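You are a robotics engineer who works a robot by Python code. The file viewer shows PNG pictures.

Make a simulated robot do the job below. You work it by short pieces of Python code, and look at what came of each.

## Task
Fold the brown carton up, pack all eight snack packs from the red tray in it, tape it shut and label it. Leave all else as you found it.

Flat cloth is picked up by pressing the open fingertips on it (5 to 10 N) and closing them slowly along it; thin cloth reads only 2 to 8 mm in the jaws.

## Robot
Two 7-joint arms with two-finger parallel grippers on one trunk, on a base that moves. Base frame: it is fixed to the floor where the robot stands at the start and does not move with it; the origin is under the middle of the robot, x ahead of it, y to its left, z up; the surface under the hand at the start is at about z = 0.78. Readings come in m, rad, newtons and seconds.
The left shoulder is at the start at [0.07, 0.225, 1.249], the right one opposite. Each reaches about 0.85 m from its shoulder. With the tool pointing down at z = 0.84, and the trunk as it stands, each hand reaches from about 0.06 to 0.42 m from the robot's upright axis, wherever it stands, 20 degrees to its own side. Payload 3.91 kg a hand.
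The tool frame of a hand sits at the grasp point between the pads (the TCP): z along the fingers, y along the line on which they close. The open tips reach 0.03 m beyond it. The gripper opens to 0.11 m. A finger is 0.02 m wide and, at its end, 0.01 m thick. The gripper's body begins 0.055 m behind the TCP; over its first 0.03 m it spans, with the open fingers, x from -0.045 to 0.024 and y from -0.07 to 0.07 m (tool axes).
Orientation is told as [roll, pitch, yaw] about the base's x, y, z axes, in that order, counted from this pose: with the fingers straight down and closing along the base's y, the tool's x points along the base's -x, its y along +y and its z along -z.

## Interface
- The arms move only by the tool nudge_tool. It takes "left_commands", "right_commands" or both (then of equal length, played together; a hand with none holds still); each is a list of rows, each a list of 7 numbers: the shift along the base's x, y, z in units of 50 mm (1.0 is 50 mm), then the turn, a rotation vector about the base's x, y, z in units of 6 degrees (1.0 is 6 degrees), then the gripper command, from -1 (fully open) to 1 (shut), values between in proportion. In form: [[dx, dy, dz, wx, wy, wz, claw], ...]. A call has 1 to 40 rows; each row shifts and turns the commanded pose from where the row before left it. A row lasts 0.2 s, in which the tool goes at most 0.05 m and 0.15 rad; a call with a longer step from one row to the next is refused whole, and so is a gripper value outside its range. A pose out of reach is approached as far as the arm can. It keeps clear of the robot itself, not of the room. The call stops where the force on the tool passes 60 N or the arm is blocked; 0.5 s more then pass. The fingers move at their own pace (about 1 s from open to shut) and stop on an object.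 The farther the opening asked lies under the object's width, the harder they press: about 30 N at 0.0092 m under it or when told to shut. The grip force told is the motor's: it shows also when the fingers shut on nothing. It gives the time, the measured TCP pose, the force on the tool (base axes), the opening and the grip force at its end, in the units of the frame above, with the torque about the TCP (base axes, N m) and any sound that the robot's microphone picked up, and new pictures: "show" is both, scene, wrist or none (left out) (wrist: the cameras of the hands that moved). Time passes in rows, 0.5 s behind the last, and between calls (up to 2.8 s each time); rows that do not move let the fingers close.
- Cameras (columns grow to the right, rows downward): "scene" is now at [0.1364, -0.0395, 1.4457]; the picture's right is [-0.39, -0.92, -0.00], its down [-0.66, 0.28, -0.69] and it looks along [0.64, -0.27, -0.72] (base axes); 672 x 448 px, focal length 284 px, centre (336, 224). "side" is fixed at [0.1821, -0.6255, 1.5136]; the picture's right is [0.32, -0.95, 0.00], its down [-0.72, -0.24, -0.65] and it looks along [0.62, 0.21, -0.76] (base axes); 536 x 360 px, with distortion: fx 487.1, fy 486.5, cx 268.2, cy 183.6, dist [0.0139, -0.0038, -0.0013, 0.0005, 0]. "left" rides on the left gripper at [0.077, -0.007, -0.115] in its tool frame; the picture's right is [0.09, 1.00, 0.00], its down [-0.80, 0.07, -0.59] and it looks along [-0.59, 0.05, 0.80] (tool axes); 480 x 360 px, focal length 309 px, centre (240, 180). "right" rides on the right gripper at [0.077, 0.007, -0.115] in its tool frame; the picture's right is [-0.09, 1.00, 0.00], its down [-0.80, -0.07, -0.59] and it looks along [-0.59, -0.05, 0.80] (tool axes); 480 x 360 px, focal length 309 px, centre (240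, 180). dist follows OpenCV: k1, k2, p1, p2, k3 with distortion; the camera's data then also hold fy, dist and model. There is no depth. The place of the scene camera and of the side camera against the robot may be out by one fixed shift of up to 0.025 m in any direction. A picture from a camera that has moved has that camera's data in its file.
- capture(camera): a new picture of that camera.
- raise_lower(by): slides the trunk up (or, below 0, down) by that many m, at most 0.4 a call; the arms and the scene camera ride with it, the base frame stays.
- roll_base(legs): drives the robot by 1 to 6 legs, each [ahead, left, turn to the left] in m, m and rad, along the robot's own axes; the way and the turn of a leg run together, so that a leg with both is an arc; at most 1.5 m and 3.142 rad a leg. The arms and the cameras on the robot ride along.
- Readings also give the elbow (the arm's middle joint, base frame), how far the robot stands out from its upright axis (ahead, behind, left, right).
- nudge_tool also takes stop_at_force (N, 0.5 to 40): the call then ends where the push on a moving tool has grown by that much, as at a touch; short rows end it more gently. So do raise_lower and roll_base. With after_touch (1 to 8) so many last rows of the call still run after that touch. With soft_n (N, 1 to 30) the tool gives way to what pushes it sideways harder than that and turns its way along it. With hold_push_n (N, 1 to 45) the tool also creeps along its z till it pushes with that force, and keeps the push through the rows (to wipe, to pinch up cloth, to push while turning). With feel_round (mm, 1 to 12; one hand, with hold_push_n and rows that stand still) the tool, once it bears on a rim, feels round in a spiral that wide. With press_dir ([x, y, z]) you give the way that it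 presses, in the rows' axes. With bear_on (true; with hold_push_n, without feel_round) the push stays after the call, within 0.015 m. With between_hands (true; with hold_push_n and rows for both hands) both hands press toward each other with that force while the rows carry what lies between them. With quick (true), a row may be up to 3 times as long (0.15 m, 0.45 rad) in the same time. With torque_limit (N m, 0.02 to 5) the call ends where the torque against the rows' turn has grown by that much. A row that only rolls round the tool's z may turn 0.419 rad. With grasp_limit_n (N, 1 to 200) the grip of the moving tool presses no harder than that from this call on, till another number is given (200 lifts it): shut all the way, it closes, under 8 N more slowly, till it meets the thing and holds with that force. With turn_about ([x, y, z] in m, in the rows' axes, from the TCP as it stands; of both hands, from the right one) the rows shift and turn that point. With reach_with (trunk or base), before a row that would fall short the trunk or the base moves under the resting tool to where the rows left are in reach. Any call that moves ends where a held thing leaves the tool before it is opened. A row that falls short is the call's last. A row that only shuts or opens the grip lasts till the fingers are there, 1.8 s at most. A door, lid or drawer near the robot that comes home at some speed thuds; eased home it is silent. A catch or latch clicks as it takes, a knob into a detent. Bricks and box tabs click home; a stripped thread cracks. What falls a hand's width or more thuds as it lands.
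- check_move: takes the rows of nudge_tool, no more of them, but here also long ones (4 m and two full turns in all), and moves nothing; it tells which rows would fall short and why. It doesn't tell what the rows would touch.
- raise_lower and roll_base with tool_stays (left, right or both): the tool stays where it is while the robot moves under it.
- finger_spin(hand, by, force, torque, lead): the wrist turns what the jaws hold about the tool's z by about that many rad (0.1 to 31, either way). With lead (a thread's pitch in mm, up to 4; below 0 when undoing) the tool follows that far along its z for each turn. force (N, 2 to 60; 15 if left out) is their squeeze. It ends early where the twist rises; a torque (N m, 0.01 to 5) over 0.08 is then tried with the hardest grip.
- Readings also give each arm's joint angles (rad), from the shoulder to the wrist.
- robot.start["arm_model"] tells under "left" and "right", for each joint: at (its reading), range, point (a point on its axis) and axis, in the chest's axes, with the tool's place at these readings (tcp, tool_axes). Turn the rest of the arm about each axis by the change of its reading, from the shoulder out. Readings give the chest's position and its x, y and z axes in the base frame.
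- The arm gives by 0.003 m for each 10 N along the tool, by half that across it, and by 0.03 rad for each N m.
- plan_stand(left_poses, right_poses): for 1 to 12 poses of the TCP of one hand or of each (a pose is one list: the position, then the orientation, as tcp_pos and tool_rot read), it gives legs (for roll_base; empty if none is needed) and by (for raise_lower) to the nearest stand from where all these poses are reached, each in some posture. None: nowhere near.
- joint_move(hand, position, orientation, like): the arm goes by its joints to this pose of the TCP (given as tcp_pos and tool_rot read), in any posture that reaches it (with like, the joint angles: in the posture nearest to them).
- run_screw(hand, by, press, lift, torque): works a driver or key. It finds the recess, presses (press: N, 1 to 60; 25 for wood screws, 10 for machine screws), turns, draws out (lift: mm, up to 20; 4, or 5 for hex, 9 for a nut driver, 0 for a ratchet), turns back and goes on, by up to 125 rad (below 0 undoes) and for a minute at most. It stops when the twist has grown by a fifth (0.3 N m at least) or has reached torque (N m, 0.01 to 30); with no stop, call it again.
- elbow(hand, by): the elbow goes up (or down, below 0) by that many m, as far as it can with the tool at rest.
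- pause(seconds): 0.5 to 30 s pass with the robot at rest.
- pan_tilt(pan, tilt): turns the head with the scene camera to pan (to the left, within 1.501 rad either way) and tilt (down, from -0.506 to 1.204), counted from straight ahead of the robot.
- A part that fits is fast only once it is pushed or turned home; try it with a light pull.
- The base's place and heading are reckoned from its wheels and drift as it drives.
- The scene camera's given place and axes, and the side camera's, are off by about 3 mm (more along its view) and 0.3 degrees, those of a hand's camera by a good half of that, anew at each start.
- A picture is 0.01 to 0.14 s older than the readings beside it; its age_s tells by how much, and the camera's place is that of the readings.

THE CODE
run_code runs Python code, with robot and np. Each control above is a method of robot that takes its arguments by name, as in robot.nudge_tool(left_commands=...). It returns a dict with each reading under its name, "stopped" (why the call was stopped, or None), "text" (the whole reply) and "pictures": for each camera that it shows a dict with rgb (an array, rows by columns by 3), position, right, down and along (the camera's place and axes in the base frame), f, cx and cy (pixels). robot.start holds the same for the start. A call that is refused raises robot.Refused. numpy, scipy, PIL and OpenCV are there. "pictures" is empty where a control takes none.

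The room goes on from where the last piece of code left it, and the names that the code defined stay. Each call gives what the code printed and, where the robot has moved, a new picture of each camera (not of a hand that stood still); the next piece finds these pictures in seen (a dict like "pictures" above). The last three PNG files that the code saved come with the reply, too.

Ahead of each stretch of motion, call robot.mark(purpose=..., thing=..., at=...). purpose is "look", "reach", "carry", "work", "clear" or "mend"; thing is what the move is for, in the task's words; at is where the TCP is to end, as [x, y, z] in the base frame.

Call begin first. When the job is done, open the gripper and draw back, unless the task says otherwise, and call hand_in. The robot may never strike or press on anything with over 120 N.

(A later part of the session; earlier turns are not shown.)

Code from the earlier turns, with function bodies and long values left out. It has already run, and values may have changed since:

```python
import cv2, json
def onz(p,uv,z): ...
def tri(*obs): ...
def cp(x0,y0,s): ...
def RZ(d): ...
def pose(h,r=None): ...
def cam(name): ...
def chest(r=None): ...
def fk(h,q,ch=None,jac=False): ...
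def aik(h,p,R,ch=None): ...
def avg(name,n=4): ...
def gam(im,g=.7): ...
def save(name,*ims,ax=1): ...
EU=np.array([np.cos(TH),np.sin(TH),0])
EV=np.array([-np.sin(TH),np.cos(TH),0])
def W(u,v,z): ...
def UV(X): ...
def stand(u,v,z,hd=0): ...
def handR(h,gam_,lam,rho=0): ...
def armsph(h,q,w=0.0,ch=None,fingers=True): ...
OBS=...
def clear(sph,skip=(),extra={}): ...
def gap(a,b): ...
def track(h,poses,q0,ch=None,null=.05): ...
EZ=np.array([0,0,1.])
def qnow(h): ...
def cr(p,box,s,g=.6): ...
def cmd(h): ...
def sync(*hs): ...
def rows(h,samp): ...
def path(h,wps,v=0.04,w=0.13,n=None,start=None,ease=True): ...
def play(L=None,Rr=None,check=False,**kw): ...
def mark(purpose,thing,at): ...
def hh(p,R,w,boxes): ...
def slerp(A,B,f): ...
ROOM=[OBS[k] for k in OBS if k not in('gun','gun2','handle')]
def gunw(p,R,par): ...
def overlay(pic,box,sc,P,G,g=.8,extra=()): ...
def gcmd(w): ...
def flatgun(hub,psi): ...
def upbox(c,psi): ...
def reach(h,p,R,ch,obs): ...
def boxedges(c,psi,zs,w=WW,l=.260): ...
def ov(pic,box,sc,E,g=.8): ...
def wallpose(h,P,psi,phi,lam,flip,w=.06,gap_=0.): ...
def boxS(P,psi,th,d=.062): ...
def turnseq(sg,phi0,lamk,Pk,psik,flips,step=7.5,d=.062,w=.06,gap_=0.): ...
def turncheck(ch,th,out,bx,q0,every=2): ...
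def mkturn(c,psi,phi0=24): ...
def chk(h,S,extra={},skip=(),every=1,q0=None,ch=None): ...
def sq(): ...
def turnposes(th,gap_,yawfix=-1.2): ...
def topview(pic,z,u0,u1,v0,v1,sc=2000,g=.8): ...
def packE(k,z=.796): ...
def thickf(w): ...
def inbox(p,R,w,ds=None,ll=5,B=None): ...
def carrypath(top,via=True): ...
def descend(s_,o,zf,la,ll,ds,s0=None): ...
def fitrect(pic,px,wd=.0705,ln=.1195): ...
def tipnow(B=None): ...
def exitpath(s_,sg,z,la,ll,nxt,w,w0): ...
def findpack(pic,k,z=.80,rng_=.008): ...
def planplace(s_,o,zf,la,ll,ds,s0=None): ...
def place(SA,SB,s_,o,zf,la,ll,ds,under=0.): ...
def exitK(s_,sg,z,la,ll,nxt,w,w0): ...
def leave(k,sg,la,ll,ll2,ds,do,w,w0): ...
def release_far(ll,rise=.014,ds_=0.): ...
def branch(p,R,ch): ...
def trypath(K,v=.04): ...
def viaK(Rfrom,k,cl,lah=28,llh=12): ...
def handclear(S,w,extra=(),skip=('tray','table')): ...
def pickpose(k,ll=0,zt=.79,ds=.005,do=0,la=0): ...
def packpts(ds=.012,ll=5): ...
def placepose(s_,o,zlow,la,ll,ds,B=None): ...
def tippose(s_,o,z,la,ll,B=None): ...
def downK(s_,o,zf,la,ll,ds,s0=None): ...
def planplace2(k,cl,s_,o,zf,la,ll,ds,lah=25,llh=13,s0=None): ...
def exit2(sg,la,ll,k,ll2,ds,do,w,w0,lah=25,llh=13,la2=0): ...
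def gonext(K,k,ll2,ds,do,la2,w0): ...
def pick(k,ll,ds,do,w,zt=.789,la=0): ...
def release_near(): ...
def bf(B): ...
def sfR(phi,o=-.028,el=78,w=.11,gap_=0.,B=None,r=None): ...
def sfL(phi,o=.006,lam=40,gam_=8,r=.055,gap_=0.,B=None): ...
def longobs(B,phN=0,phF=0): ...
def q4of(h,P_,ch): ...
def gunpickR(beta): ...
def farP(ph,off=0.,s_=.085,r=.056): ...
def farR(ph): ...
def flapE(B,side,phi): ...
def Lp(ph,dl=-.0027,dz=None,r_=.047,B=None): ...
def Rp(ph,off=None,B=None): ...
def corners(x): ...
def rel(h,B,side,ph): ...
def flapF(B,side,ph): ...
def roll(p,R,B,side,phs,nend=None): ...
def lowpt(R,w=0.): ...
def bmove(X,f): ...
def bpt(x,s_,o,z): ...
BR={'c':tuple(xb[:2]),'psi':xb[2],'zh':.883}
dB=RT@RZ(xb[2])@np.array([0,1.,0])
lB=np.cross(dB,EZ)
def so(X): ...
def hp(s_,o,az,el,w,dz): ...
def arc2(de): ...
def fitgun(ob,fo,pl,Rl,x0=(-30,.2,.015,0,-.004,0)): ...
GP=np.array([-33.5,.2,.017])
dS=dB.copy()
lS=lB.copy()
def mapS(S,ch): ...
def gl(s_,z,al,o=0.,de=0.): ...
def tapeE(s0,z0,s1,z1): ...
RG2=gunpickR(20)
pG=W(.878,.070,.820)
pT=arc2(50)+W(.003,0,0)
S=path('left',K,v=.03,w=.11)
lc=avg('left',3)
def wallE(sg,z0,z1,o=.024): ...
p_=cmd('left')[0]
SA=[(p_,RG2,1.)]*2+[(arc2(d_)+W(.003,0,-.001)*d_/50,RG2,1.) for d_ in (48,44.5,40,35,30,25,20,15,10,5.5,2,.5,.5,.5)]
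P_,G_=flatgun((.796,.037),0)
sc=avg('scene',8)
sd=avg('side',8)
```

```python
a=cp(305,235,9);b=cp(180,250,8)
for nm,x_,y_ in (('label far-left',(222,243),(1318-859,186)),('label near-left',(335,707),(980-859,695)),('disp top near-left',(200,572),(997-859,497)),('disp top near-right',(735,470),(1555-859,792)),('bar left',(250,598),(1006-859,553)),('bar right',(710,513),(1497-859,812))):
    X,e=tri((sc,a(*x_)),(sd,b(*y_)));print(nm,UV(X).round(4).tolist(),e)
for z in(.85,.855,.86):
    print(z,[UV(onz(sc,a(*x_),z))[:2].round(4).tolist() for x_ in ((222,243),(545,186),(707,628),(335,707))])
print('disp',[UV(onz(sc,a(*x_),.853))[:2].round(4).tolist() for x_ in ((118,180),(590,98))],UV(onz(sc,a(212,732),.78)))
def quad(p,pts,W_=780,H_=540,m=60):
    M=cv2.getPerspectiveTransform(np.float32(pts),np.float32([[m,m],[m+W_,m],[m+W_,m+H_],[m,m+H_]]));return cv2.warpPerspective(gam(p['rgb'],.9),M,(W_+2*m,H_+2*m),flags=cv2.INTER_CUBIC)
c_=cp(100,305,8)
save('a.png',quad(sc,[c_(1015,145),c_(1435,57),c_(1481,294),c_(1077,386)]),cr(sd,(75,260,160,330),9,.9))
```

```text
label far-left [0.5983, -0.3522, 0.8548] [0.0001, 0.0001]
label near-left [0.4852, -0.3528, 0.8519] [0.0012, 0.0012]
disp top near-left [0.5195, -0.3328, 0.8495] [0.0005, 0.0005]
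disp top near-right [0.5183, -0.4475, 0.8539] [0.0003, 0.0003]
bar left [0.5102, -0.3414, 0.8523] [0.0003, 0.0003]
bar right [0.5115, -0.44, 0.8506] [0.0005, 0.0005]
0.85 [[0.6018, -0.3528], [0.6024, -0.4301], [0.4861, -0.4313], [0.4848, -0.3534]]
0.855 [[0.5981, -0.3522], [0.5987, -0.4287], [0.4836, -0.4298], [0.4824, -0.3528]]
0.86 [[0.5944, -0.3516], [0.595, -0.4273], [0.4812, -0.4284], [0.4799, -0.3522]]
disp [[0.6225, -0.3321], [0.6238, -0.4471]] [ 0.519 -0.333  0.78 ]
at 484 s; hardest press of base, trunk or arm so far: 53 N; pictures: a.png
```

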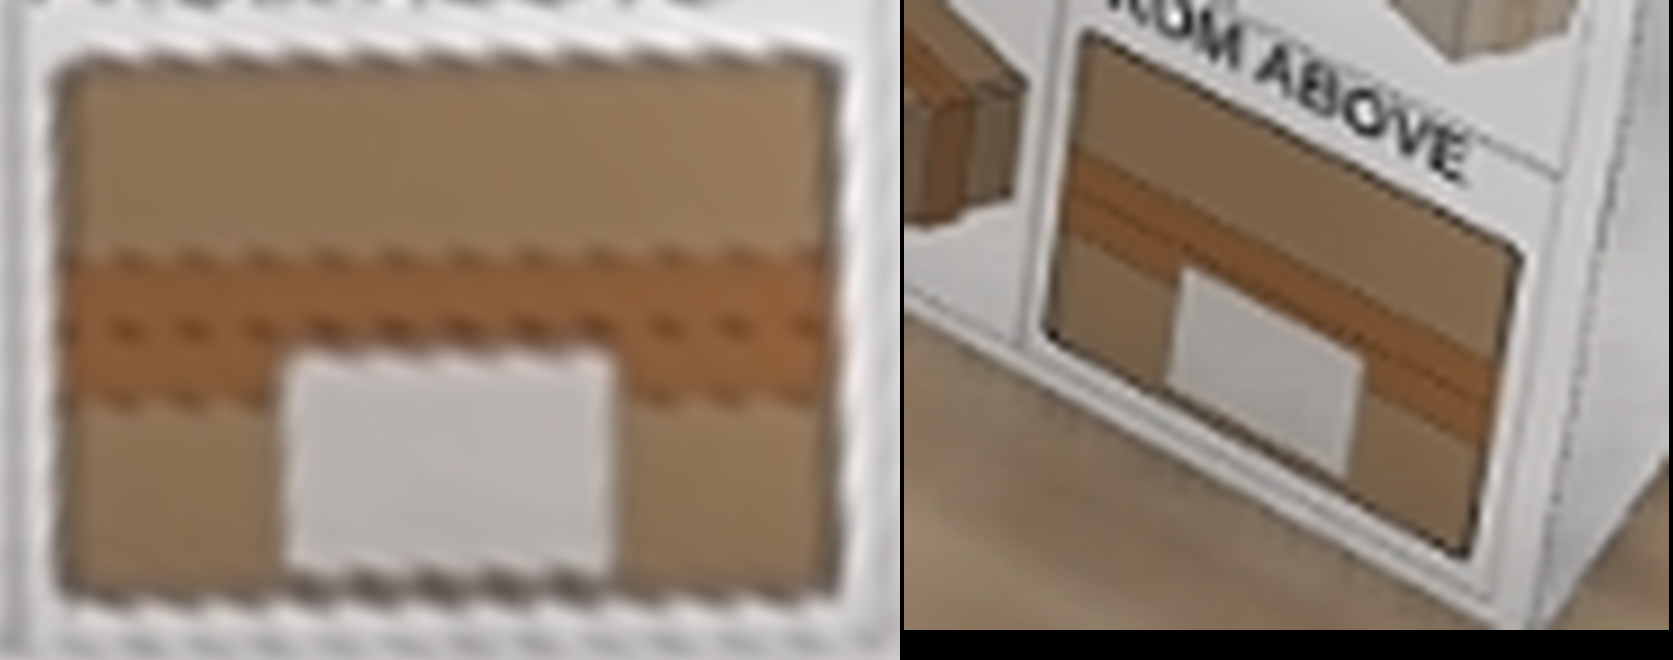

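```python
OBS['disp']=([.571,-.390,.8165],[.053,.058,.0365],np.eye(3))
print(OBS['table'],OBS['tray'],len(ROOM))
LE=W(.484,-.3912,.8535)   # middle of the label's free end
def labframe(az,el=0.):
    a_,e_=np.radians([az,el]);x_=np.cos(e_)*(np.cos(a_)*EU+np.sin(a_)*EV)-np.sin(e_)*EZ;y_=-np.sin(a_)*EU+np.cos(a_)*EV
    return np.c_[x_,y_,np.cross(x_,y_)]
def lgrip(g,side,ov_=.018,y0=0.):
    """tool pose in the label frame: pointing g deg left of the label's length, camera to the right (side=-1) or left"""
    z=RZ(g)@np.array([1.,0,0]);x_=side*np.cross([0,0,1.],z);R=np.c_[x_,np.cross(z,x_),z]
    tip=np.array([ov_-.01*abs(np.sin(np.radians(g))),y0,0]);return tip-.03*z,R
def pinchpose(g,side,el=3,**k):
    o,R=lgrip(g,side,**k);M=labframe(0,el);return LE+M@o,M@R
def laypose(g,side,th,sg=1,s0=0.,o0=-.045,dz=0.,**k):
    o,R=lgrip(g,side,**k);M=labframe(BR['psi']+90*sg,th)
    far=W(*BR['c'],.8855+dz)+(s0+sg*.057)*dB+o0*lB;O=far-.114*M[:,0];return O+M@o,M@R
box=([*BR['c'],.8325],[.091,.13,.0525],RZ(BR['psi']))
def okp(h,p,R,ch):
    Q,m,E_=aik(h,p,R,ch)
    if not len(m): return None
    out=[]
    for i in np.argsort(-m)[:40:4]:
        c=clear(armsph(h,Q[i],0.,ch,fingers=False),('label',),{'box':box});out.append((round(float(min(m[i],.5)),2),c,Q[i].round(2).tolist()))
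    out.sort(key=lambda t:-(t[0]+(t[1][0]>.003)));return out[0]
for st in (None,(.107,-.26,1.15,0),(.107,-.30,1.15,12)):
    ch=stand(*st) if st else chest()
    print('stand',st)
    for g in(0,-20,-35):
        for side in(-1,1):
            print(' R',g,side,okp('right',*pinchpose(g,side),ch),'|',okp('right',*laypose(g,side,20),ch))
    if st is None:
      for g in(0,20,35):
        for side in(-1,1):
            print(' L',g,side,okp('left',*pinchpose(g,side),ch),'|',okp('left',*laypose(g,side,20,-1),ch))
```

```text
([0.71, -1, 0.39], [0.31, 1.17, 0.39], array([[1., 0., 0.],
       [0., 1., 0.],
       [0., 0., 1.]])) ([0.62, -0.7, 0.79], [0.19, 0.16, 0.012], array([[1., 0., 0.],
       [0., 1., 0.],
       [0., 0., 1.]])) 13
stand None
 R 0 -1 (0.38, (0.006, 'table'), [-0.1, 0.57, -1.26, 2.14, 1.05, -0.11, -1.53]) | (0.23, (0.007, 'box'), [1.46, 0.13, -1.98, 0.58, -0.0, 1.34, -0.27])
 R 0 1 (0.37, (0.006, 'table'), [-0.12, 0.56, -1.24, 2.14, 1.03, -0.1, 1.6]) | (0.22, (0.007, 'box'), [1.46, 0.12, -1.93, 0.57, -0.17, 1.34, 2.73])
 R -20 -1 (0.24, (0.005, 'table'), [-0.32, 0.14, -1.12, 1.97, 1.19, 0.11, -1.8]) | (0.5, (0.002, 'box'), [1.39, 0.48, -1.67, 1.17, -0.29, 0.71, -0.53])
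 R -20 1 (0.23, (0.006, 'table'), [-0.34, 0.13, -1.1, 1.98, 1.16, 0.12, 1.33]) | (0.5, (0.006, 'box'), [1.3, 0.46, -1.47, 1.14, -0.51, 0.67, 2.44])
 R -35 -1 None | (0.5, (0.011, 'box'), [1.29, 0.61, -1.59, 1.44, -0.17, 0.32, -0.53])
 R -35 1 None | (0.5, (0.004, 'box'), [1.01, 0.55, -1.14, 1.41, -0.51, 0.24, 2.33])
 L 0 -1 None | (0.5, (0.007, 'box'), [0.96, 0.92, -0.97, 1.38, -0.83, 0.62, 2.33])
 L 0 1 None | (0.5, (0.007, 'box'), [1.28, 1.01, -1.5, 1.45, -0.41, 0.73, -0.53])
 L 20 -1 None | (0.5, (-0.001, 'card'), [0.43, 0.87, -0.4, 1.74, -0.74, 0.11, 2.33])
 L 20 1 None | (0.5, (0.002, 'box'), [0.45, 0.91, -0.46, 1.74, -0.69, 0.13, -0.78])
 L 35 -1 None | (0.5, (-0.024, 'card'), [0.14, 0.58, -0.09, 1.91, -0.71, -0.27, 2.13])
 L 35 1 None | (0.5, (-0.024, 'card'), [0.14, 0.5, -0.03, 1.9, -0.78, -0.3, -1.07])
stand (0.107, -0.26, 1.15, 0)
 R 0 -1 (0.29, (0.006, 'table'), [-0.42, 0.61, -0.99, 2.22, 1.11, 0.03, -1.53]) | (0.5, (0.007, 'box'), [1.48, 0.66, -1.81, 1.01, -0.39, 1.15, -0.6])
 R 0 1 (0.29, (0.007, 'table'), [-0.45, 0.59, -0.96, 2.23, 1.08, 0.04, 1.6]) | (0.5, (0.007, 'box'), [1.42, 0.62, -1.63, 0.93, -0.73, 1.12, 2.27])
 R -20 -1 (0.21, (0.005, 'table'), [-0.48, 0.17, -0.95, 2.08, 1.25, 0.2, -1.76]) | (0.5, (0.002, 'box'), [1.24, 0.92, -1.48, 1.44, -0.35, 0.61, -0.6])
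 R -20 1 (0.21, (0.006, 'table'), [-0.48, 0.17, -0.95, 2.08, 1.25, 0.2, 1.38]) | (0.5, (0.006, 'box'), [0.95, 0.83, -0.96, 1.38, -0.75, 0.5, 2.27])
 R -35 -1 None | (0.5, (0.011, 'box'), [0.62, 0.84, -0.67, 1.64, -0.6, 0.16, -0.87])
 R -35 1 None | (0.5, (0.004, 'box'), [0.56, 0.79, -0.56, 1.63, -0.68, 0.13, 2.22])
stand (0.107, -0.3, 1.15, 12)
 R 0 -1 (0.27, (0.006, 'table'), [-0.59, 0.48, -0.91, 2.23, 1.2, 0.16, -1.6]) | (0.5, (0.007, 'box'), [1.36, 1.0, -1.61, 1.28, -0.51, 0.97, -0.67])
 R 0 1 (0.27, (0.007, 'table'), [-0.61, 0.46, -0.88, 2.24, 1.16, 0.17, 1.53]) | (0.5, (0.007, 'box'), [1.26, 0.97, -1.41, 1.25, -0.71, 0.93, 2.33])
 R -20 -1 (0.14, (0.005, 'table'), [-0.59, 0.04, -0.87, 2.07, 1.31, 0.33, -1.76]) | (0.5, (0.002, 'box'), [0.67, 1.11, -0.76, 1.63, -0.57, 0.44, -0.73])
 R -20 1 (0.14, (0.006, 'table'), [-0.59, 0.04, -0.87, 2.07, 1.31, 0.33, 1.38]) | (0.5, (0.006, 'box'), [0.57, 1.04, -0.59, 1.62, -0.7, 0.4, 2.33])
 R -35 -1 None | (0.5, (0.011, 'box'), [0.16, 0.77, -0.08, 1.82, -0.76, 0.0, -0.96])
 R -35 1 None | (0.5, (0.004, 'box'), [0.16, 0.77, -0.08, 1.82, -0.76, 0.0, 2.18])
at 484 s; hardest press of base, trunk or arm so far: 53 N; pictures: none, as the robot has not moved
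```

```python
for g in(0,-10,-20):
    for ov_ in(.014,.018):
        print(g,ov_,[(th,hh(*laypose(g,1,th,ov_=ov_),0.,{'box':box,'disp':OBS['disp']})) for th in(8,12,16,20,25)])
pr,Rr_=cmd('right')
for g in(0,-10):
  for side in(1,-1):
    pp,Rp_=pinchpose(g,side,el=4)
    pre=pp-.028*Rp_[:,2]
    K=[(pr+W(-.005,0,.03),Rr_,0.),(W(.62,-.37,.985),slerp(Rr_,Rp_,.25),.01),(W(.50,-.42,.95),slerp(Rr_,Rp_,.7),.03),(pre+W(0,-.012,.02),Rp_,.03),(pre,Rp_,.03),(pp,Rp_,.03)]
    S=path('right',K,v=.04,w=.13)
    print(g,side,len(S),robot.check_move(right_commands=rows('right',S))['text'][:300])
    if g==0: chk('right',S,{'box':box},every=2)
```

```text
0 0.014 [(8, (0.0, 'b-box')), (12, (0.002, 'b-box')), (16, (0.006, 'b-box')), (20, (0.01, 'b-box')), (25, (0.018, 'b-box'))]
0 0.018 [(8, (-0.004, 'b-box')), (12, (-0.001, 'b-box')), (16, (0.002, 'b-box')), (20, (0.007, 'b-box')), (25, (0.015, 'b-box'))]
-10 0.014 [(8, (-0.003, 'b-box')), (12, (-0.001, 'b-box')), (16, (0.003, 'b-box')), (20, (0.007, 'b-box')), (25, (0.015, 'b-box'))]
-10 0.018 [(8, (-0.006, 'b-box')), (12, (-0.003, 'b-box')), (16, (-0.0, 'b-box')), (20, (0.004, 'b-box')), (25, (0.012, 'b-box'))]
-20 0.014 [(8, (-0.004, 'b-box')), (12, (-0.002, 'b-box')), (16, (0.001, 'b-box')), (20, (0.005, 'b-box')), (25, (0.012, 'b-box'))]
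-20 0.018 [(8, (-0.005, 'b-box')), (12, (-0.004, 'b-box')), (16, (-0.003, 'b-box')), (20, (0.001, 'b-box')), (25, (0.011, 'b-box'))]
0 1 18 every row is in reach
r 0 [ 0.704 -0.301  0.921] [ 1.03  0.31 -1.09  1.56 -0.78 -0.56  1.31] e0.000 (0.01, 'box')
r 2 [ 0.664 -0.333  0.956] [ 0.92  0.47 -0.97  1.83 -0.76 -0.6   1.51] e0.000 (0.045, 'box')
r 4 [ 0.62  -0.37   0.985] [ 0.76  0.65 -0.85  2.09 -0.68 -0.61  1.7 ] e0.000 (0.072, 'label')
r 6 [ 0.584 -0.385  0.975] [ 0.53  0.78 -0.83  2.25 -0.35 -0.64  1.68] e0.000 (0.057, 'label')
r 8 [ 0.549 -0.4    0.964] [ 0.29  0.86 -0.85  2.36  0.04 -0.62  1.58] e0.000 (0.061, 'label')
r 10 [ 0.513 -0.415  0.954] [ 0.06  0.89 -0.9   2.44  0.41 -0.53  1.47] e0.000 (0.044, 'label')
r 12 [ 0.484 -0.415  0.929] [-0.13  0.79 -0.99  2.43  0.68 -0.36  1.38] e0.000 (0.043, 'label')
r 14 [ 0.459 -0.408  0.896] [-0.27  0.66 -1.06  2.35  0.85 -0.16  1.42] e0.000 (0.012, 'label')
r 16 [ 0.452 -0.391  0.856] [-0.32  0.53 -1.1   2.2   0.91 -0.03  1.52] e0.000 (0.012, 'table')
r 17 [ 0.472 -0.391  0.854] [-0.27  0.5  -1.08  2.16  0.89 -0.07  1.54] e0.000 (0.008, 'table')
0 -1 15 every row is in reach
r 0 [ 0.704 -0.301  0.921] [ 1.03  0.31 -1.09  1.56 -0.78 -0.56  1.31] e0.000 (0.01, 'box')
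r 2 [ 0.655 -0.34   0.962] [ 1.07  0.47 -1.07  1.86 -0.91 -0.72  1.37] e0.000 (0.055, 'box')
r 4 [ 0.604 -0.377  0.98 ] [ 1.09  0.62 -1.09  2.13 -0.99 -0.88  1.35] e0.000 (0.094, 'label')
r 6 [ 0.559 -0.395  0.967] [ 1.09  0.78 -1.28  2.33 -0.71 -1.1   1.06] e0.000 (0.077, 'label')
r 8 [ 0.514 -0.414  0.954] [ 1.95  0.63 -2.43  2.47  0.25 -1.29  0.78] e0.000 (0.063, 'label')
r 10 [ 0.479 -0.414  0.922] [ 1.88  0.31 -2.42  2.46 -0.46 -1.67  1.45] e0.000 (0.033, 'label')
r 12 [ 0.447 -0.404  0.881] [ 1.73  0.18 -2.46  2.36 -0.53 -1.86  1.36] e0.031 (0.002, 'label')
r 14 [ 0.472 -0.391  0.854] [ 1.59  0.06 -2.51  2.19 -0.53 -1.98  1.39] e0.000 (0.008, 'table')
-10 1 19 every row is in reach
-10 -1 15 right hand would fall short: row 13 (row 13: joint 6 at its end (1 is at the shoulder); short by 0.022 m and 0.105 rad; another posture of the arm reaches the last pose; with reach_with the robot looks for a place from which the rows are in reach)
at 484 s; hardest press of base, trunk or arm so far: 53 N; pictures: scene, side
```

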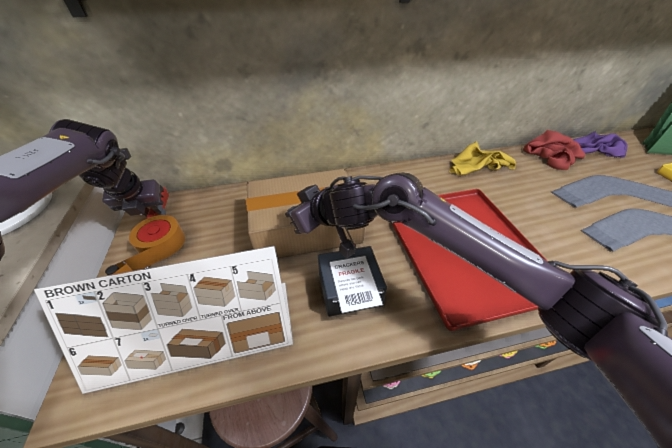

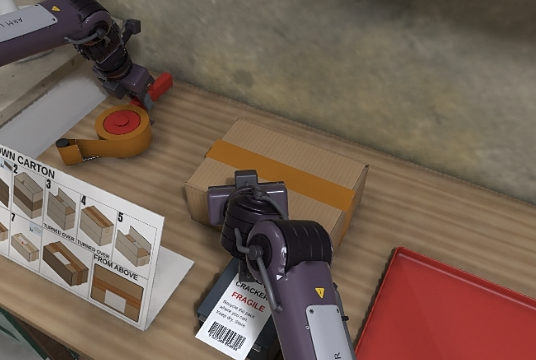

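```python
RLp=RZ(2)@handR('left',14,32,0)
def ltip(s_,o,z,R=None):
    R=RLp if R is None else R
    return W(*BR['c'],.8845+z)+.007*EV+s_*dB+o*lB-lowpt(R)
pl,Rl=cmd('left');pm=pose('left')[0]
KL=[(pG+.007*EZ-.085*RG2[:,2],RG2,.05),(W(.80,-.03,.965),slerp(RG2,RLp,.45),.02),(ltip(.14,-.04,.055),RLp,0.)]
o5=gcmd(.05);SL=[(pl+.004*EZ,Rl,o5)]*3;SL+=path('left',KL,v=.04,w=.13,start=SL[-1])
pp,Rp_=pinchpose(0,1,el=4,ov_=.016);pre=pp-.032*Rp_[:,2]
KR=[(pr+W(-.005,0,.03),Rr_,0.),(W(.62,-.37,.985),slerp(Rr_,Rp_,.25),.01),(W(.50,-.42,.95),slerp(Rr_,Rp_,.7),.03),(pre+W(-.002,-.012,.035),Rp_,.03),(pre+.004*EZ,Rp_,.03)]
SR=path('right',KR,v=.04,w=.13)
TL=chk('left',SL,{'box':box},skip=('gun','gun2','handle'),every=3)
TR=chk('right',SR,{'box':box},every=20)
print(len(SL),len(SR),'right elbow',UV(fk('right',TR[-1][0])[2][3]))
print(min(gap(armsph('left',TL[min(i,len(TL)-1)][0]),armsph('right',TR[min(i,len(TR)-1)][0])) for i in range(20)))
play(SL,SR,check=True)
pY,RY_=laypose(0,1,15,ov_=.016)
KC=[(pp,Rp_,0.),(pp+W(-.008,0,.05),Rp_,0.),(W(.52,-.44,.965),slerp(Rp_,RY_,.2),0.),(W(.68,-.45,.975),slerp(Rp_,RY_,.8),0.),(pY+.03*EZ,RY_,0.),(pY,RY_,0.)]
SC=path('right',KC,v=.08,w=.25,start=SR[-1])
print(robot.check_move(right_commands=rows('right',SR+SC))['text'][:300])
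chk('right',SC,{'box':box},skip=('label',),q0=TR[-1][0]);
```

```text
l 0 [0.878 0.07  0.826] [ 1.57  0.77 -1.98  0.67 -0.95  0.24 -1.28] e0.000 (0.014, 'table')
l 3 [0.871 0.07  0.844] [ 1.62  0.83 -1.97  0.75 -0.99  0.2  -1.27] e0.000 (0.032, 'table')
l 6 [0.839 0.05  0.919] [ 1.79  0.94 -1.9   0.98 -1.21  0.14 -1.1 ] e0.000 (0.049, 'fan')
l 9 [0.815 0.001 0.947] [ 1.81  0.93 -1.79  1.04 -1.35  0.19 -0.72] e0.000 (0.078, 'fan')
l 12 [ 0.792 -0.049  0.966] [ 1.78  0.96 -1.66  1.15 -1.4   0.24 -0.29] e0.000 (0.089, 'fan')
l 15 [ 0.769 -0.104  0.969] [ 1.69  1.02 -1.54  1.34 -1.33  0.27  0.2 ] e0.000 (0.089, 'box')
l 18 [ 0.745 -0.158  0.972] [ 1.58  1.08 -1.42  1.56 -1.19  0.24  0.71] e0.000 (0.06, 'box')
l 19 [ 0.742 -0.167  0.972] [ 1.56  1.09 -1.41  1.59 -1.16  0.23  0.79] e0.000 (0.057, 'box')
r 0 [ 0.704 -0.301  0.92 ] [ 1.03  0.31 -1.09  1.56 -0.78 -0.56  1.31] e0.000 (0.009, 'box')
r 17 [ 0.438 -0.391  0.861] [-0.35  0.56 -1.12  2.23  0.94 -0.01  1.5 ] e0.000 (0.011, 'label')
20 18 right elbow [ 0.005 -0.621  0.892]
0.26614223889238525
every row is in reach
every row is in reach
r 0 [ 0.454 -0.391  0.858] [-0.31  0.53 -1.1   2.2   0.91 -0.04  1.52] e0.000 (0.013, 'table')
r 1 [ 0.464 -0.391  0.893] [-0.29  0.51 -1.09  2.29  0.91 -0.13  1.44] e0.000 (0.036, 'disp')
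r 2 [ 0.497 -0.421  0.941] [-0.12  0.77 -0.92  2.43  0.62 -0.39  1.74] e0.000 (0.074, 'disp')
r 3 [ 0.537 -0.441  0.966] [ 0.12  1.02 -0.73  2.37  0.13 -0.36  2.32] e0.000 (0.067, 'disp')
r 4 [ 0.576 -0.443  0.968] [ 0.35  1.   -0.69  2.18 -0.22 -0.11  2.52] e0.000 (0.057, 'disp')
r 5 [ 0.614 -0.446  0.971] [ 0.59  0.9  -0.73  1.93 -0.5   0.17  2.53] e0.000 (0.068, 'disp')
r 6 [ 0.653 -0.448  0.973] [ 0.86  0.75 -0.84  1.59 -0.76  0.45  2.41] e0.000 (0.075, 'box')
r 7 [ 0.693 -0.437  0.969] [ 1.18  0.53 -1.08  1.11 -0.99  0.75  2.18] e0.000 (0.062, 'box')
r 8 [ 0.736 -0.393  0.95 ] [ 1.46  0.   -1.78  0.3  -0.84  1.46  2.14] e0.000 (0.016, 'box')
r 9 [ 0.74  -0.389  0.919] [ 1.38 -0.07 -1.87  0.18 -0.54  1.54  2.36] e0.000 (0.003, 'box')
at 484 s; hardest press of base, trunk or arm so far: 53 N; pictures: scene, side
```

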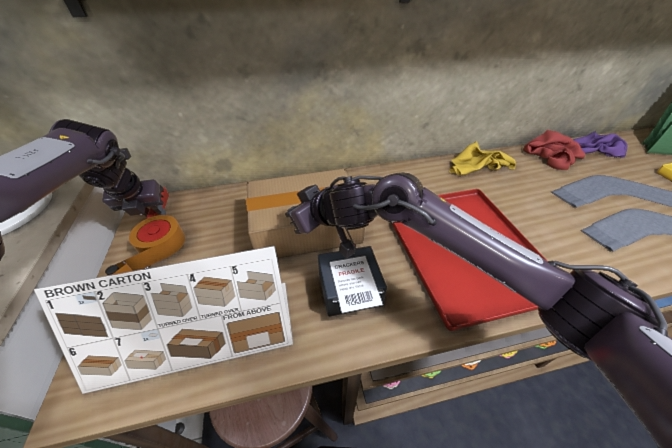

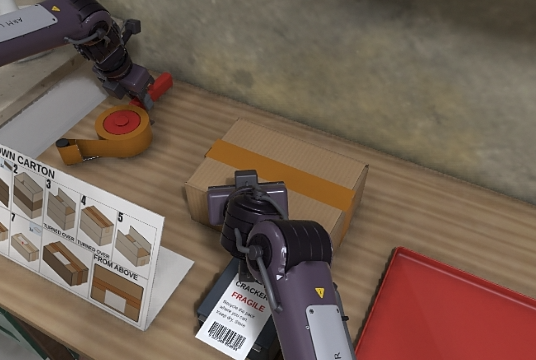

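```python
LG=dict(ov_=.018,y0=.010)
pp,Rp_=pinchpose(-10,1,el=4,**LG);pre=pp-.030*EU
pY,RY_=laypose(-10,1,17,**LG)
KR=[(pr+W(-.005,0,.03),Rr_,0.),(W(.62,-.365,.985),slerp(Rr_,Rp_,.25),.01),(W(.50,-.405,.95),slerp(Rr_,Rp_,.7),.03),(pre+W(-.002,-.008,.035),Rp_,.03),(pre+.004*EZ,Rp_,.03)]
SR=path('right',KR,v=.04,w=.13)
TR=chk('right',SR,{'box':box},every=3)
KC=[(pp,Rp_,0.),(pp+W(-.008,0,.05),Rp_,0.),(W(.52,-.43,.965),slerp(Rp_,RY_,.2),0.),(W(.67,-.44,.975),slerp(Rp_,RY_,.8),0.),(pY+.03*EZ,RY_,0.),(pY,RY_,0.),(pY-.04*RY_[:,2],RY_,0.)]
SC=path('right',KC,v=.08,w=.25,start=SR[-1])
t=robot.check_move(right_commands=rows('right',SR+SC))['text'];print(t[:300])
chk('right',SC,{'box':box},skip=('label',),q0=TR[-1][0],every=3)
if t.startswith('every'):
    mark('reach','label',pp)
    r=play(SL+[SL[-1]],SR,grasp_limit_n=200)
    lc=avg('left',3);rc=avg('right',3)
    M=labframe(0);labE=np.array([LE+M@k for k in([0,.038,0],[.114,.038,0],[.114,-.038,0],[0,-.038,0],[0,.038,0])])
    save('a.png',ov(lc,(0,0,480,360),2,[wallE(1,.78,.885,.09),wallE(1,.835,.885)],.6))
    save('b.png',ov(rc,(0,0,480,360),2,[labE],.7))
```

```text
r 0 [ 0.704 -0.301  0.92 ] [ 1.03  0.31 -1.09  1.56 -0.77 -0.56  1.31] e0.000 (0.009, 'box')
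r 3 [ 0.648 -0.343  0.967] [ 0.85  0.54 -0.95  1.94 -0.68 -0.65  1.55] e0.000 (0.06, 'box')
r 6 [ 0.594 -0.374  0.977] [ 0.59  0.73 -0.91  2.22 -0.28 -0.72  1.59] e0.000 (0.054, 'label')
r 9 [ 0.545 -0.39   0.963] [ 0.29  0.78 -1.03  2.36  0.41 -0.68  1.3 ] e0.000 (0.053, 'label')
r 12 [ 0.497 -0.404  0.947] [ 0.03  0.69 -1.16  2.41  0.88 -0.45  1.12] e0.000 (0.045, 'label')
r 15 [ 0.459 -0.391  0.91 ] [-0.16  0.49 -1.26  2.31  1.13 -0.15  1.19] e0.000 (0.026, 'label')
r 18 [ 0.441 -0.376  0.858] [-0.24  0.38 -1.28  2.11  1.22  0.02  1.4 ] e0.000 (0.011, 'label')
right hand would fall short: row 22, 23, 24 (row 22: the arm would meet the robot's body; short by 0.061 m and 0.192 rad; another posture of the arm reaches the last pose; with reach_with the robot looks for a place from which the rows are in reach)
r 0 [ 0.457 -0.376  0.856] [-0.21  0.35 -1.26  2.08  1.2  -0.02  1.42] e0.000 (0.01, 'table')
r 3 [ 0.544 -0.432  0.967] [ 0.21  0.92 -0.91  2.38  0.35 -0.53  2.12] e0.000 (0.062, 'disp')
r 6 [ 0.658 -0.439  0.974] [ 0.87  0.77 -0.88  1.66 -0.66  0.32  2.46] e0.000 (0.073, 'box')
r 9 [ 0.719 -0.425  0.934] [ 1.33  0.33 -1.36  0.77 -0.99  0.95  2.03] e0.000 (0.03, 'box')
at 484 s; hardest press of base, trunk or arm so far: 53 N; pictures: scene, side
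```

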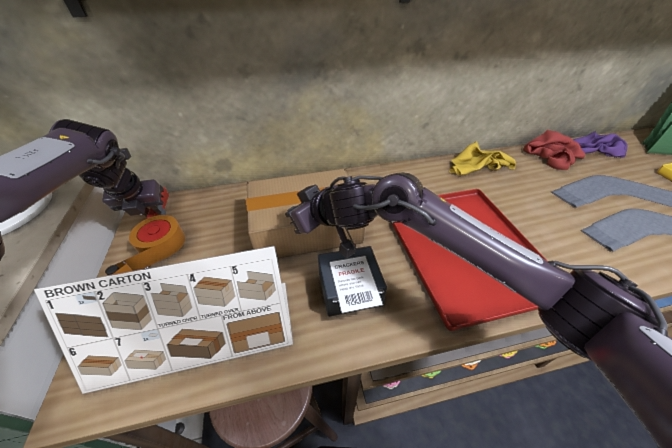

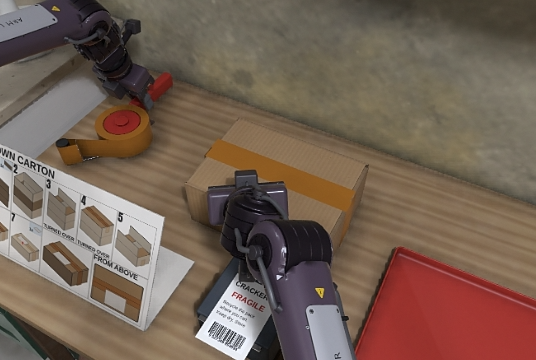

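```python
def mkR(g,y0,route):
    LG=dict(ov_=.018 if g else .016,y0=y0)
    pp,Rp_=pinchpose(g,1,el=4,**LG);pre=pp-.030*EU;pY,RY_=laypose(g,1,17,**LG)
    KR=[(pr+W(-.005,0,.03),Rr_,0.),(W(.62,-.37,.985),slerp(Rr_,Rp_,.25),.01),(W(.50,-.42,.95),slerp(Rr_,Rp_,.7),.03),(pre+W(-.002,-.010,.035),Rp_,.03),(pre+.004*EZ,Rp_,.03)]
    SR=path('right',KR,v=.04,w=.13)
    mid={0:[(pp+W(-.008,0,.05),Rp_,0.),(W(.52,-.43,.965),slerp(Rp_,RY_,.2),0.),(W(.67,-.44,.975),slerp(Rp_,RY_,.8),0.)],
         1:[(pp+W(-.004,0,.03),Rp_,0.),(W(.50,-.40,.945),slerp(Rp_,RY_,.08),0.),(W(.58,-.42,.965),slerp(Rp_,RY_,.35),0.),(W(.68,-.43,.97),slerp(Rp_,RY_,.85),0.)],
         2:[(pp+W(-.004,0,.03),Rp_,0.),(W(.49,-.47,.91),slerp(Rp_,RY_,.15),0.),(W(.58,-.49,.94),slerp(Rp_,RY_,.5),0.),(W(.69,-.45,.96),slerp(Rp_,RY_,.9),0.)]}[route]
    SC=path('right',[(pp,Rp_,0.)]+mid+[(pY+.03*EZ,RY_,0.),(pY,RY_,0.),(pY-.04*RY_[:,2],RY_,0.)],v=.045,w=.14,start=SR[-1])
    return SR,SC,pp,Rp_,pY,RY_
for g,y0 in((-10,.01),(-10,0),(-6,0),(-6,.01),(0,.015)):
    for route in(0,1,2):
        SR,SC,*_=mkR(g,y0,route);A_=SR+SC
        if len(A_)>40: A_=SR[::2]+[SR[-1]]+SC
        print(g,y0,route,len(SR),len(SC),robot.check_move(right_commands=rows('right',A_))['text'][:130])
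```

```text
-10 0.01 0 19 17 right hand would fall short: row 22 (row 22: the arm would meet the robot's body; short by 0.006 m and 0.0 rad; another posture of
-10 0.01 1 19 17 right hand would fall short: row 22, 23 (row 22: the arm would meet the robot's body; short by 0.005 m and 0.0 rad; another postur
-10 0.01 2 19 17 every row is in reach
-10 0 0 19 17 right hand would fall short: row 22, 23, 24 (row 22: the arm would meet the robot's body; short by 0.003 m and 0.0 rad; another po
-10 0 1 19 17 right hand would fall short: row 22, 23 (row 22: the arm would meet the robot's body; short by 0.004 m and 0.0 rad; another postur
-10 0 2 19 17 every row is in reach
-6 0 0 18 17 right hand would fall short: row 22 (row 22: the arm would meet the robot's body; short by 0.035 m and 0.122 rad; another posture 
-6 0 1 18 17 right hand would fall short: row 22 (row 22: the arm would meet the robot's body; short by 0.033 m and 0.087 rad; another posture 
-6 0 2 18 17 every row is in reach
-6 0.01 0 18 17 every row is in reach
-6 0.01 1 18 17 right hand would fall short: row 22 (row 22: the arm would meet the robot's body; short by 0.018 m and 0.035 rad; another posture 
-6 0.01 2 18 17 every row is in reach
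0 0.015 0 18 17 every row is in reach
0 0.015 1 18 17 every row is in reach
0 0.015 2 18 17 every row is in reach
at 484 s; hardest press of base, trunk or arm so far: 53 N; pictures: scene, side
```

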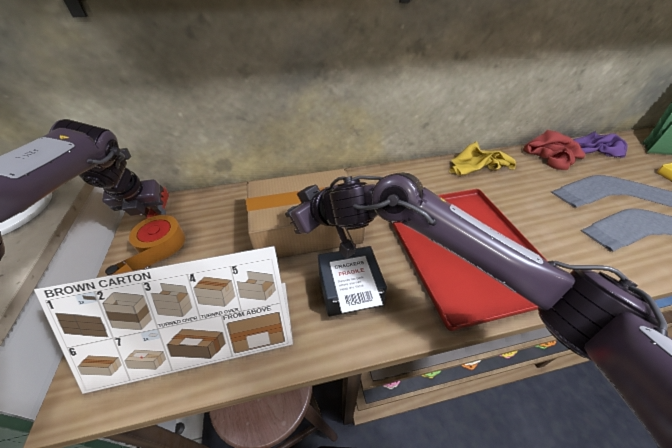

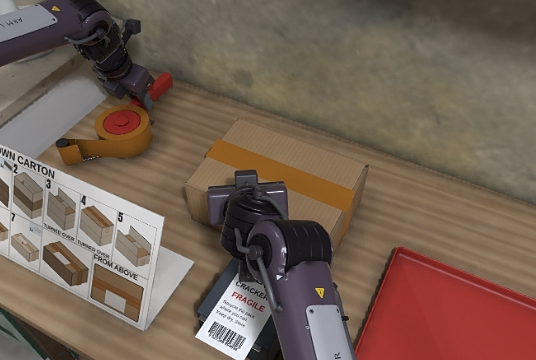

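```python
SR,SC,pp,Rp_,pY,RY_=mkR(-6,.01,2)
TR=track('right',[x_[:2] for x_ in SR],qnow('right'))
print([clear(armsph('right',q,(1-x_[2])*.055),extra={'box':box}) for x_,(q,e) in zip(SR,TR)][1:])
t=robot.check_move(left_commands=rows('left',SL),right_commands=rows('right',SR+[SR[-1]]*(len(SL)-len(SR))))['text'];print(t[:200])
if t.startswith('every'):
    mark('reach','label',pp)
    r=play(SL+[SL[-1]],SR,grasp_limit_n=200)
    lc=avg('left',3);rc=avg('right',3)
    M=labframe(0);labE=np.array([LE+M@k for k in([0,.038,0],[.114,.038,0],[.114,-.038,0],[0,-.038,0],[0,.038,0])])
    save('a.png',ov(lc,(0,0,480,360),2,[wallE(1,.78,.885,.09),wallE(1,.835,.885)],.6))
    save('b.png',ov(rc,(0,0,480,360),2,[labE],.7))
```

```text
[(0.03, 'box'), (0.045, 'box'), (0.062, 'label'), (0.069, 'label'), (0.06, 'label'), (0.054, 'label'), (0.058, 'label'), (0.061, 'label'), (0.051, 'label'), (0.043, 'label'), (0.046, 'label'), (0.05, 'label'), (0.039, 'label'), (0.027, 'label'), (0.015, 'label'), (0.006, 'label'), (0.011, 'label')]
every row is in reach
t 490.4 stopped None | base [0.0604, -0.2854, -0.438] chest z 1.147
  left uvz [ 0.743 -0.166  0.972] z [ 0.22 -0.52 -0.82] F [-0.2  0.5 -0.2] T [-0.01  0.01  0.  ] w 0.0001 gf 23.6 q [ 1.74  1.09 -1.66  1.6  -1.05  0.3   0.84]
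  right uvz [ 0.439 -0.378  0.856] z [ 0.99 -0.1  -0.07] F [0.9 0.2 0.3] T [ 0.01  0.   -0.01] w 0.0301 gf 0.0 q [-0.14  0.47 -1.36  2.13  1.23 -0.05  1.48]
  dev left [1.6 1.1 0.4] mm 0.1 deg
  dev right [-1.7 -0.3 -2.5] mm 0.5 deg
at 490 s; hardest press of base, trunk or arm so far: 53 N; pictures: scene, right, left, side, a.png, b.png
```

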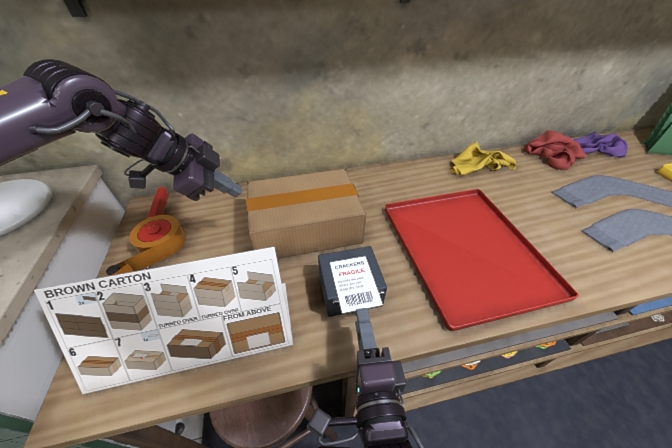

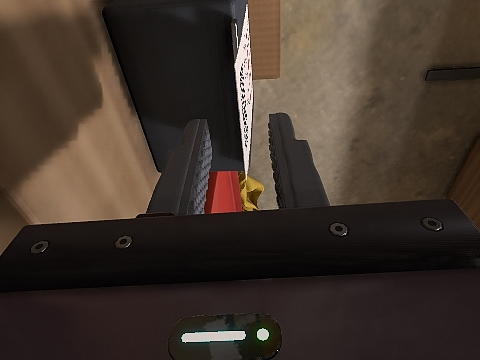

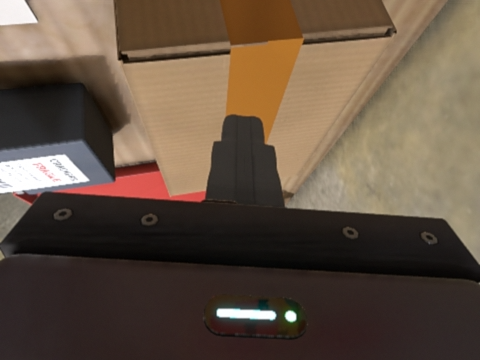

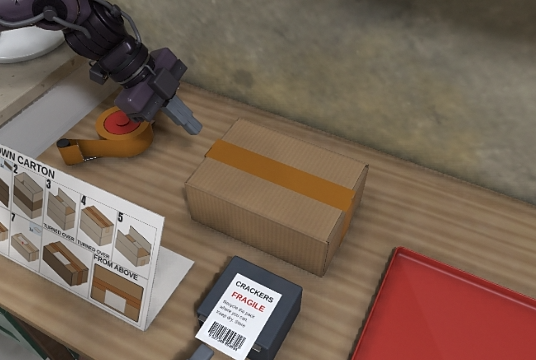

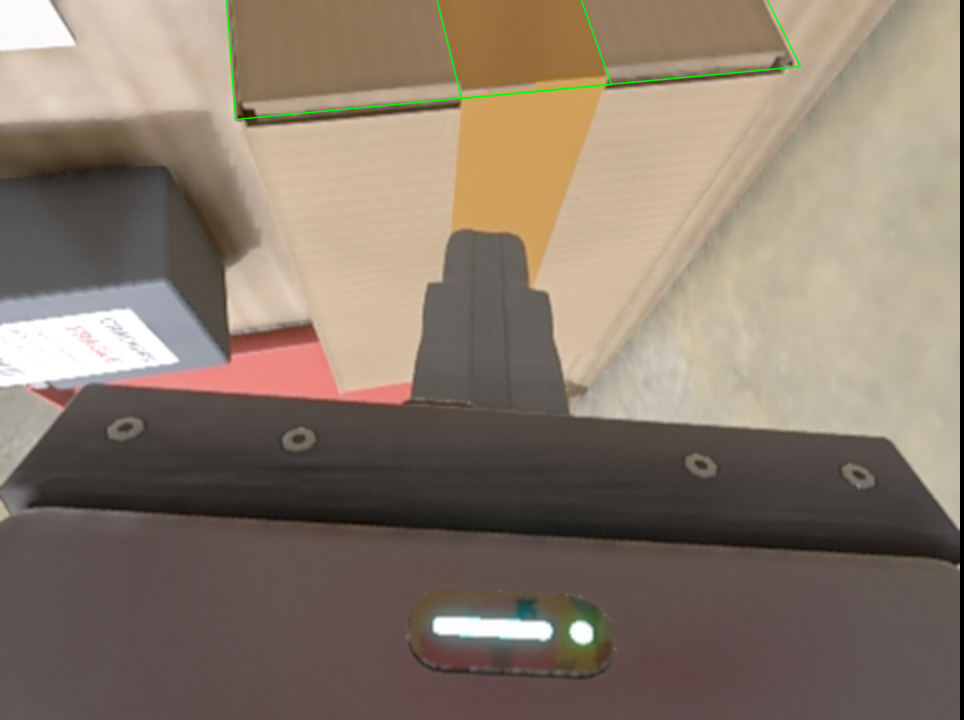

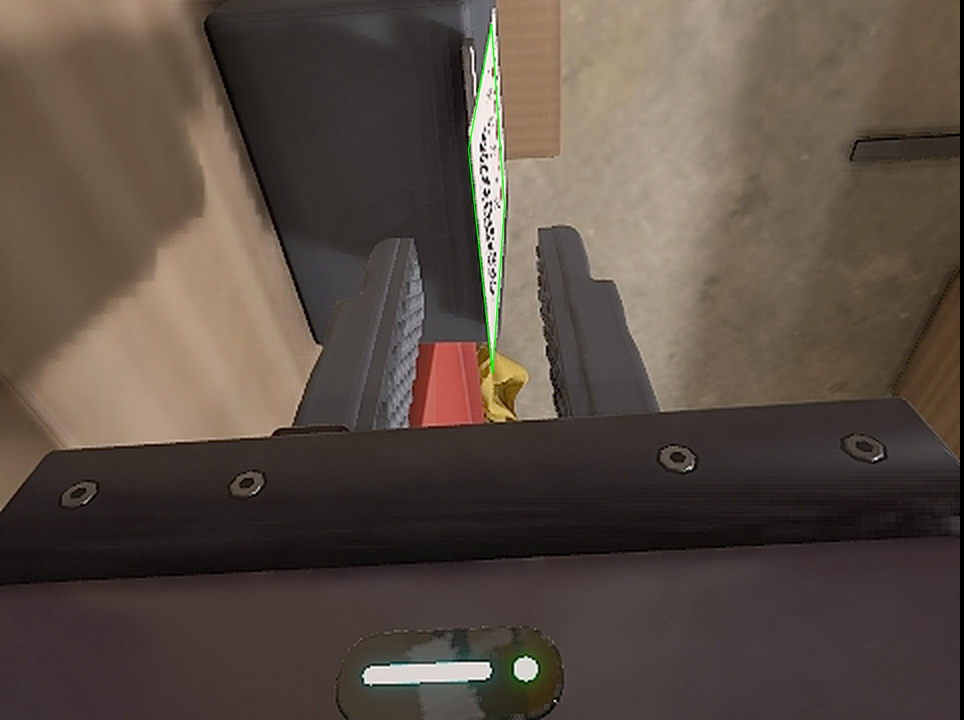

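```python
sync('right') if False else None
d_=pose('right')[0]-cmd('right')[0]
ppc=pp-d_*.8
S=path('right',[(ppc,Rp_,.02)],v=.012)
mark('reach','label',pp)
r=play(Rr=S+[(ppc,Rp_,1.)]*4,grasp_limit_n=15)
rc=avg('right',3);sd=avg('side',3)
save('a.png',ov(rc,(120,0,360,230),3.5,[labE],.7),cr(sd,(170,250,310,360),6,.8))
```

```text
t 493.2 stopped None | base [0.0603, -0.2854, -0.438] chest z 1.147
  left uvz [ 0.743 -0.166  0.972] z [ 0.22 -0.52 -0.82] F [ 0.3 -0.1 -0.2] T [-0.01 -0.04  0.04] w 0.0001 gf 23.6 q [ 1.74  1.09 -1.67  1.6  -1.05  0.3   0.84]
  right uvz [ 0.471 -0.377  0.858] z [ 0.99 -0.1  -0.06] F [-0.8  0.1  5.9] T [ 0.   -0.27  0.19] w 0.0002 gf 29.5 q [-0.09  0.42 -1.31  2.07  1.18 -0.1   1.51]
  dev right [-1.9  0.4  1.8] mm 0.7 deg
at 493 s; hardest press of base, trunk or arm so far: 53 N; pictures: scene, right, side, a.png
```

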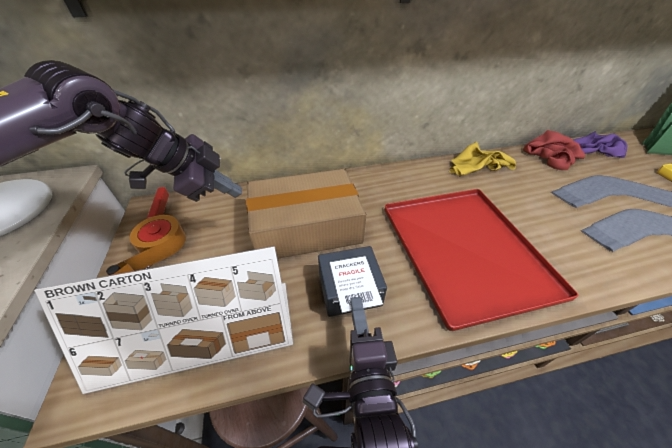

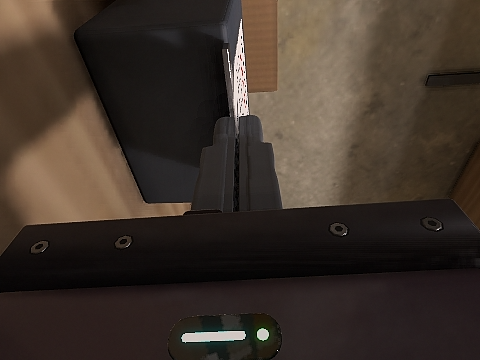

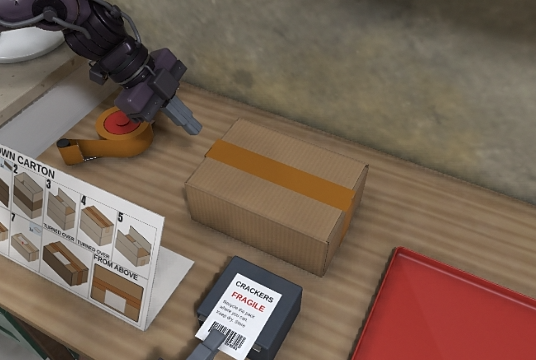

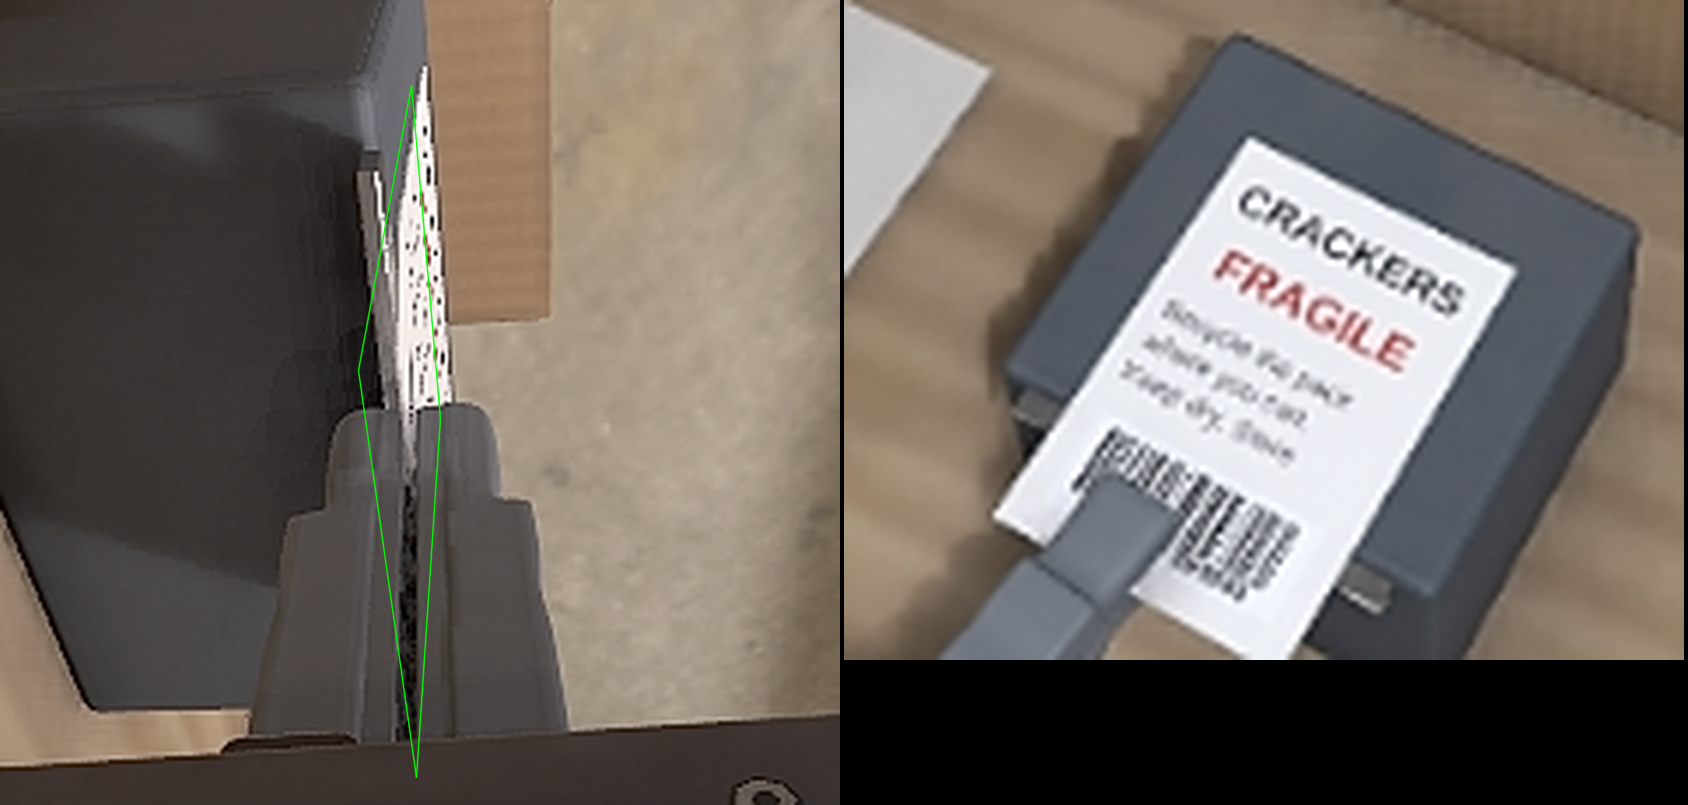

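```python
p1=pp+W(-.008,-.004,.032)
S=path('right',[(p1,Rp_,0.)],v=.009)
print(robot.check_move(right_commands=rows('right',S))['text'][:200])
mark('carry','label',pY)
r=play(Rr=S+[S[-1]]*2)
rc=avg('right',3);sd=avg('side',4);sc=avg('scene',4)
save('a.png',cr(rc,(120,0,360,230),3.5,.7),cr(sd,(170,240,310,360),6,.8))
save('b.png',cr(sc,(305,235,405,345),8,.8))
```

```text
every row is in reach
t 494.7 stopped None | base [0.0603, -0.2854, -0.438] chest z 1.147
  left uvz [ 0.743 -0.166  0.972] z [ 0.22 -0.52 -0.82] F [-0.4 -0.1 -0.2] T [-0.    0.02 -0.01] w 0.0001 gf 23.1 q [ 1.74  1.09 -1.66  1.6  -1.05  0.3   0.84]
  right uvz [ 0.461 -0.381  0.886] z [ 0.99 -0.1  -0.07] F [ 0.2 -0.3  0. ] T [-0.    0.01  0.01] w 0.0002 gf 29.7 q [-0.11  0.44 -1.31  2.19  1.2  -0.13  1.41]
  dev right [-2.   0.9 -0.8] mm 0.4 deg
at 495 s; hardest press of base, trunk or arm so far: 53 N; pictures: scene, right, side, a.png, b.png
```

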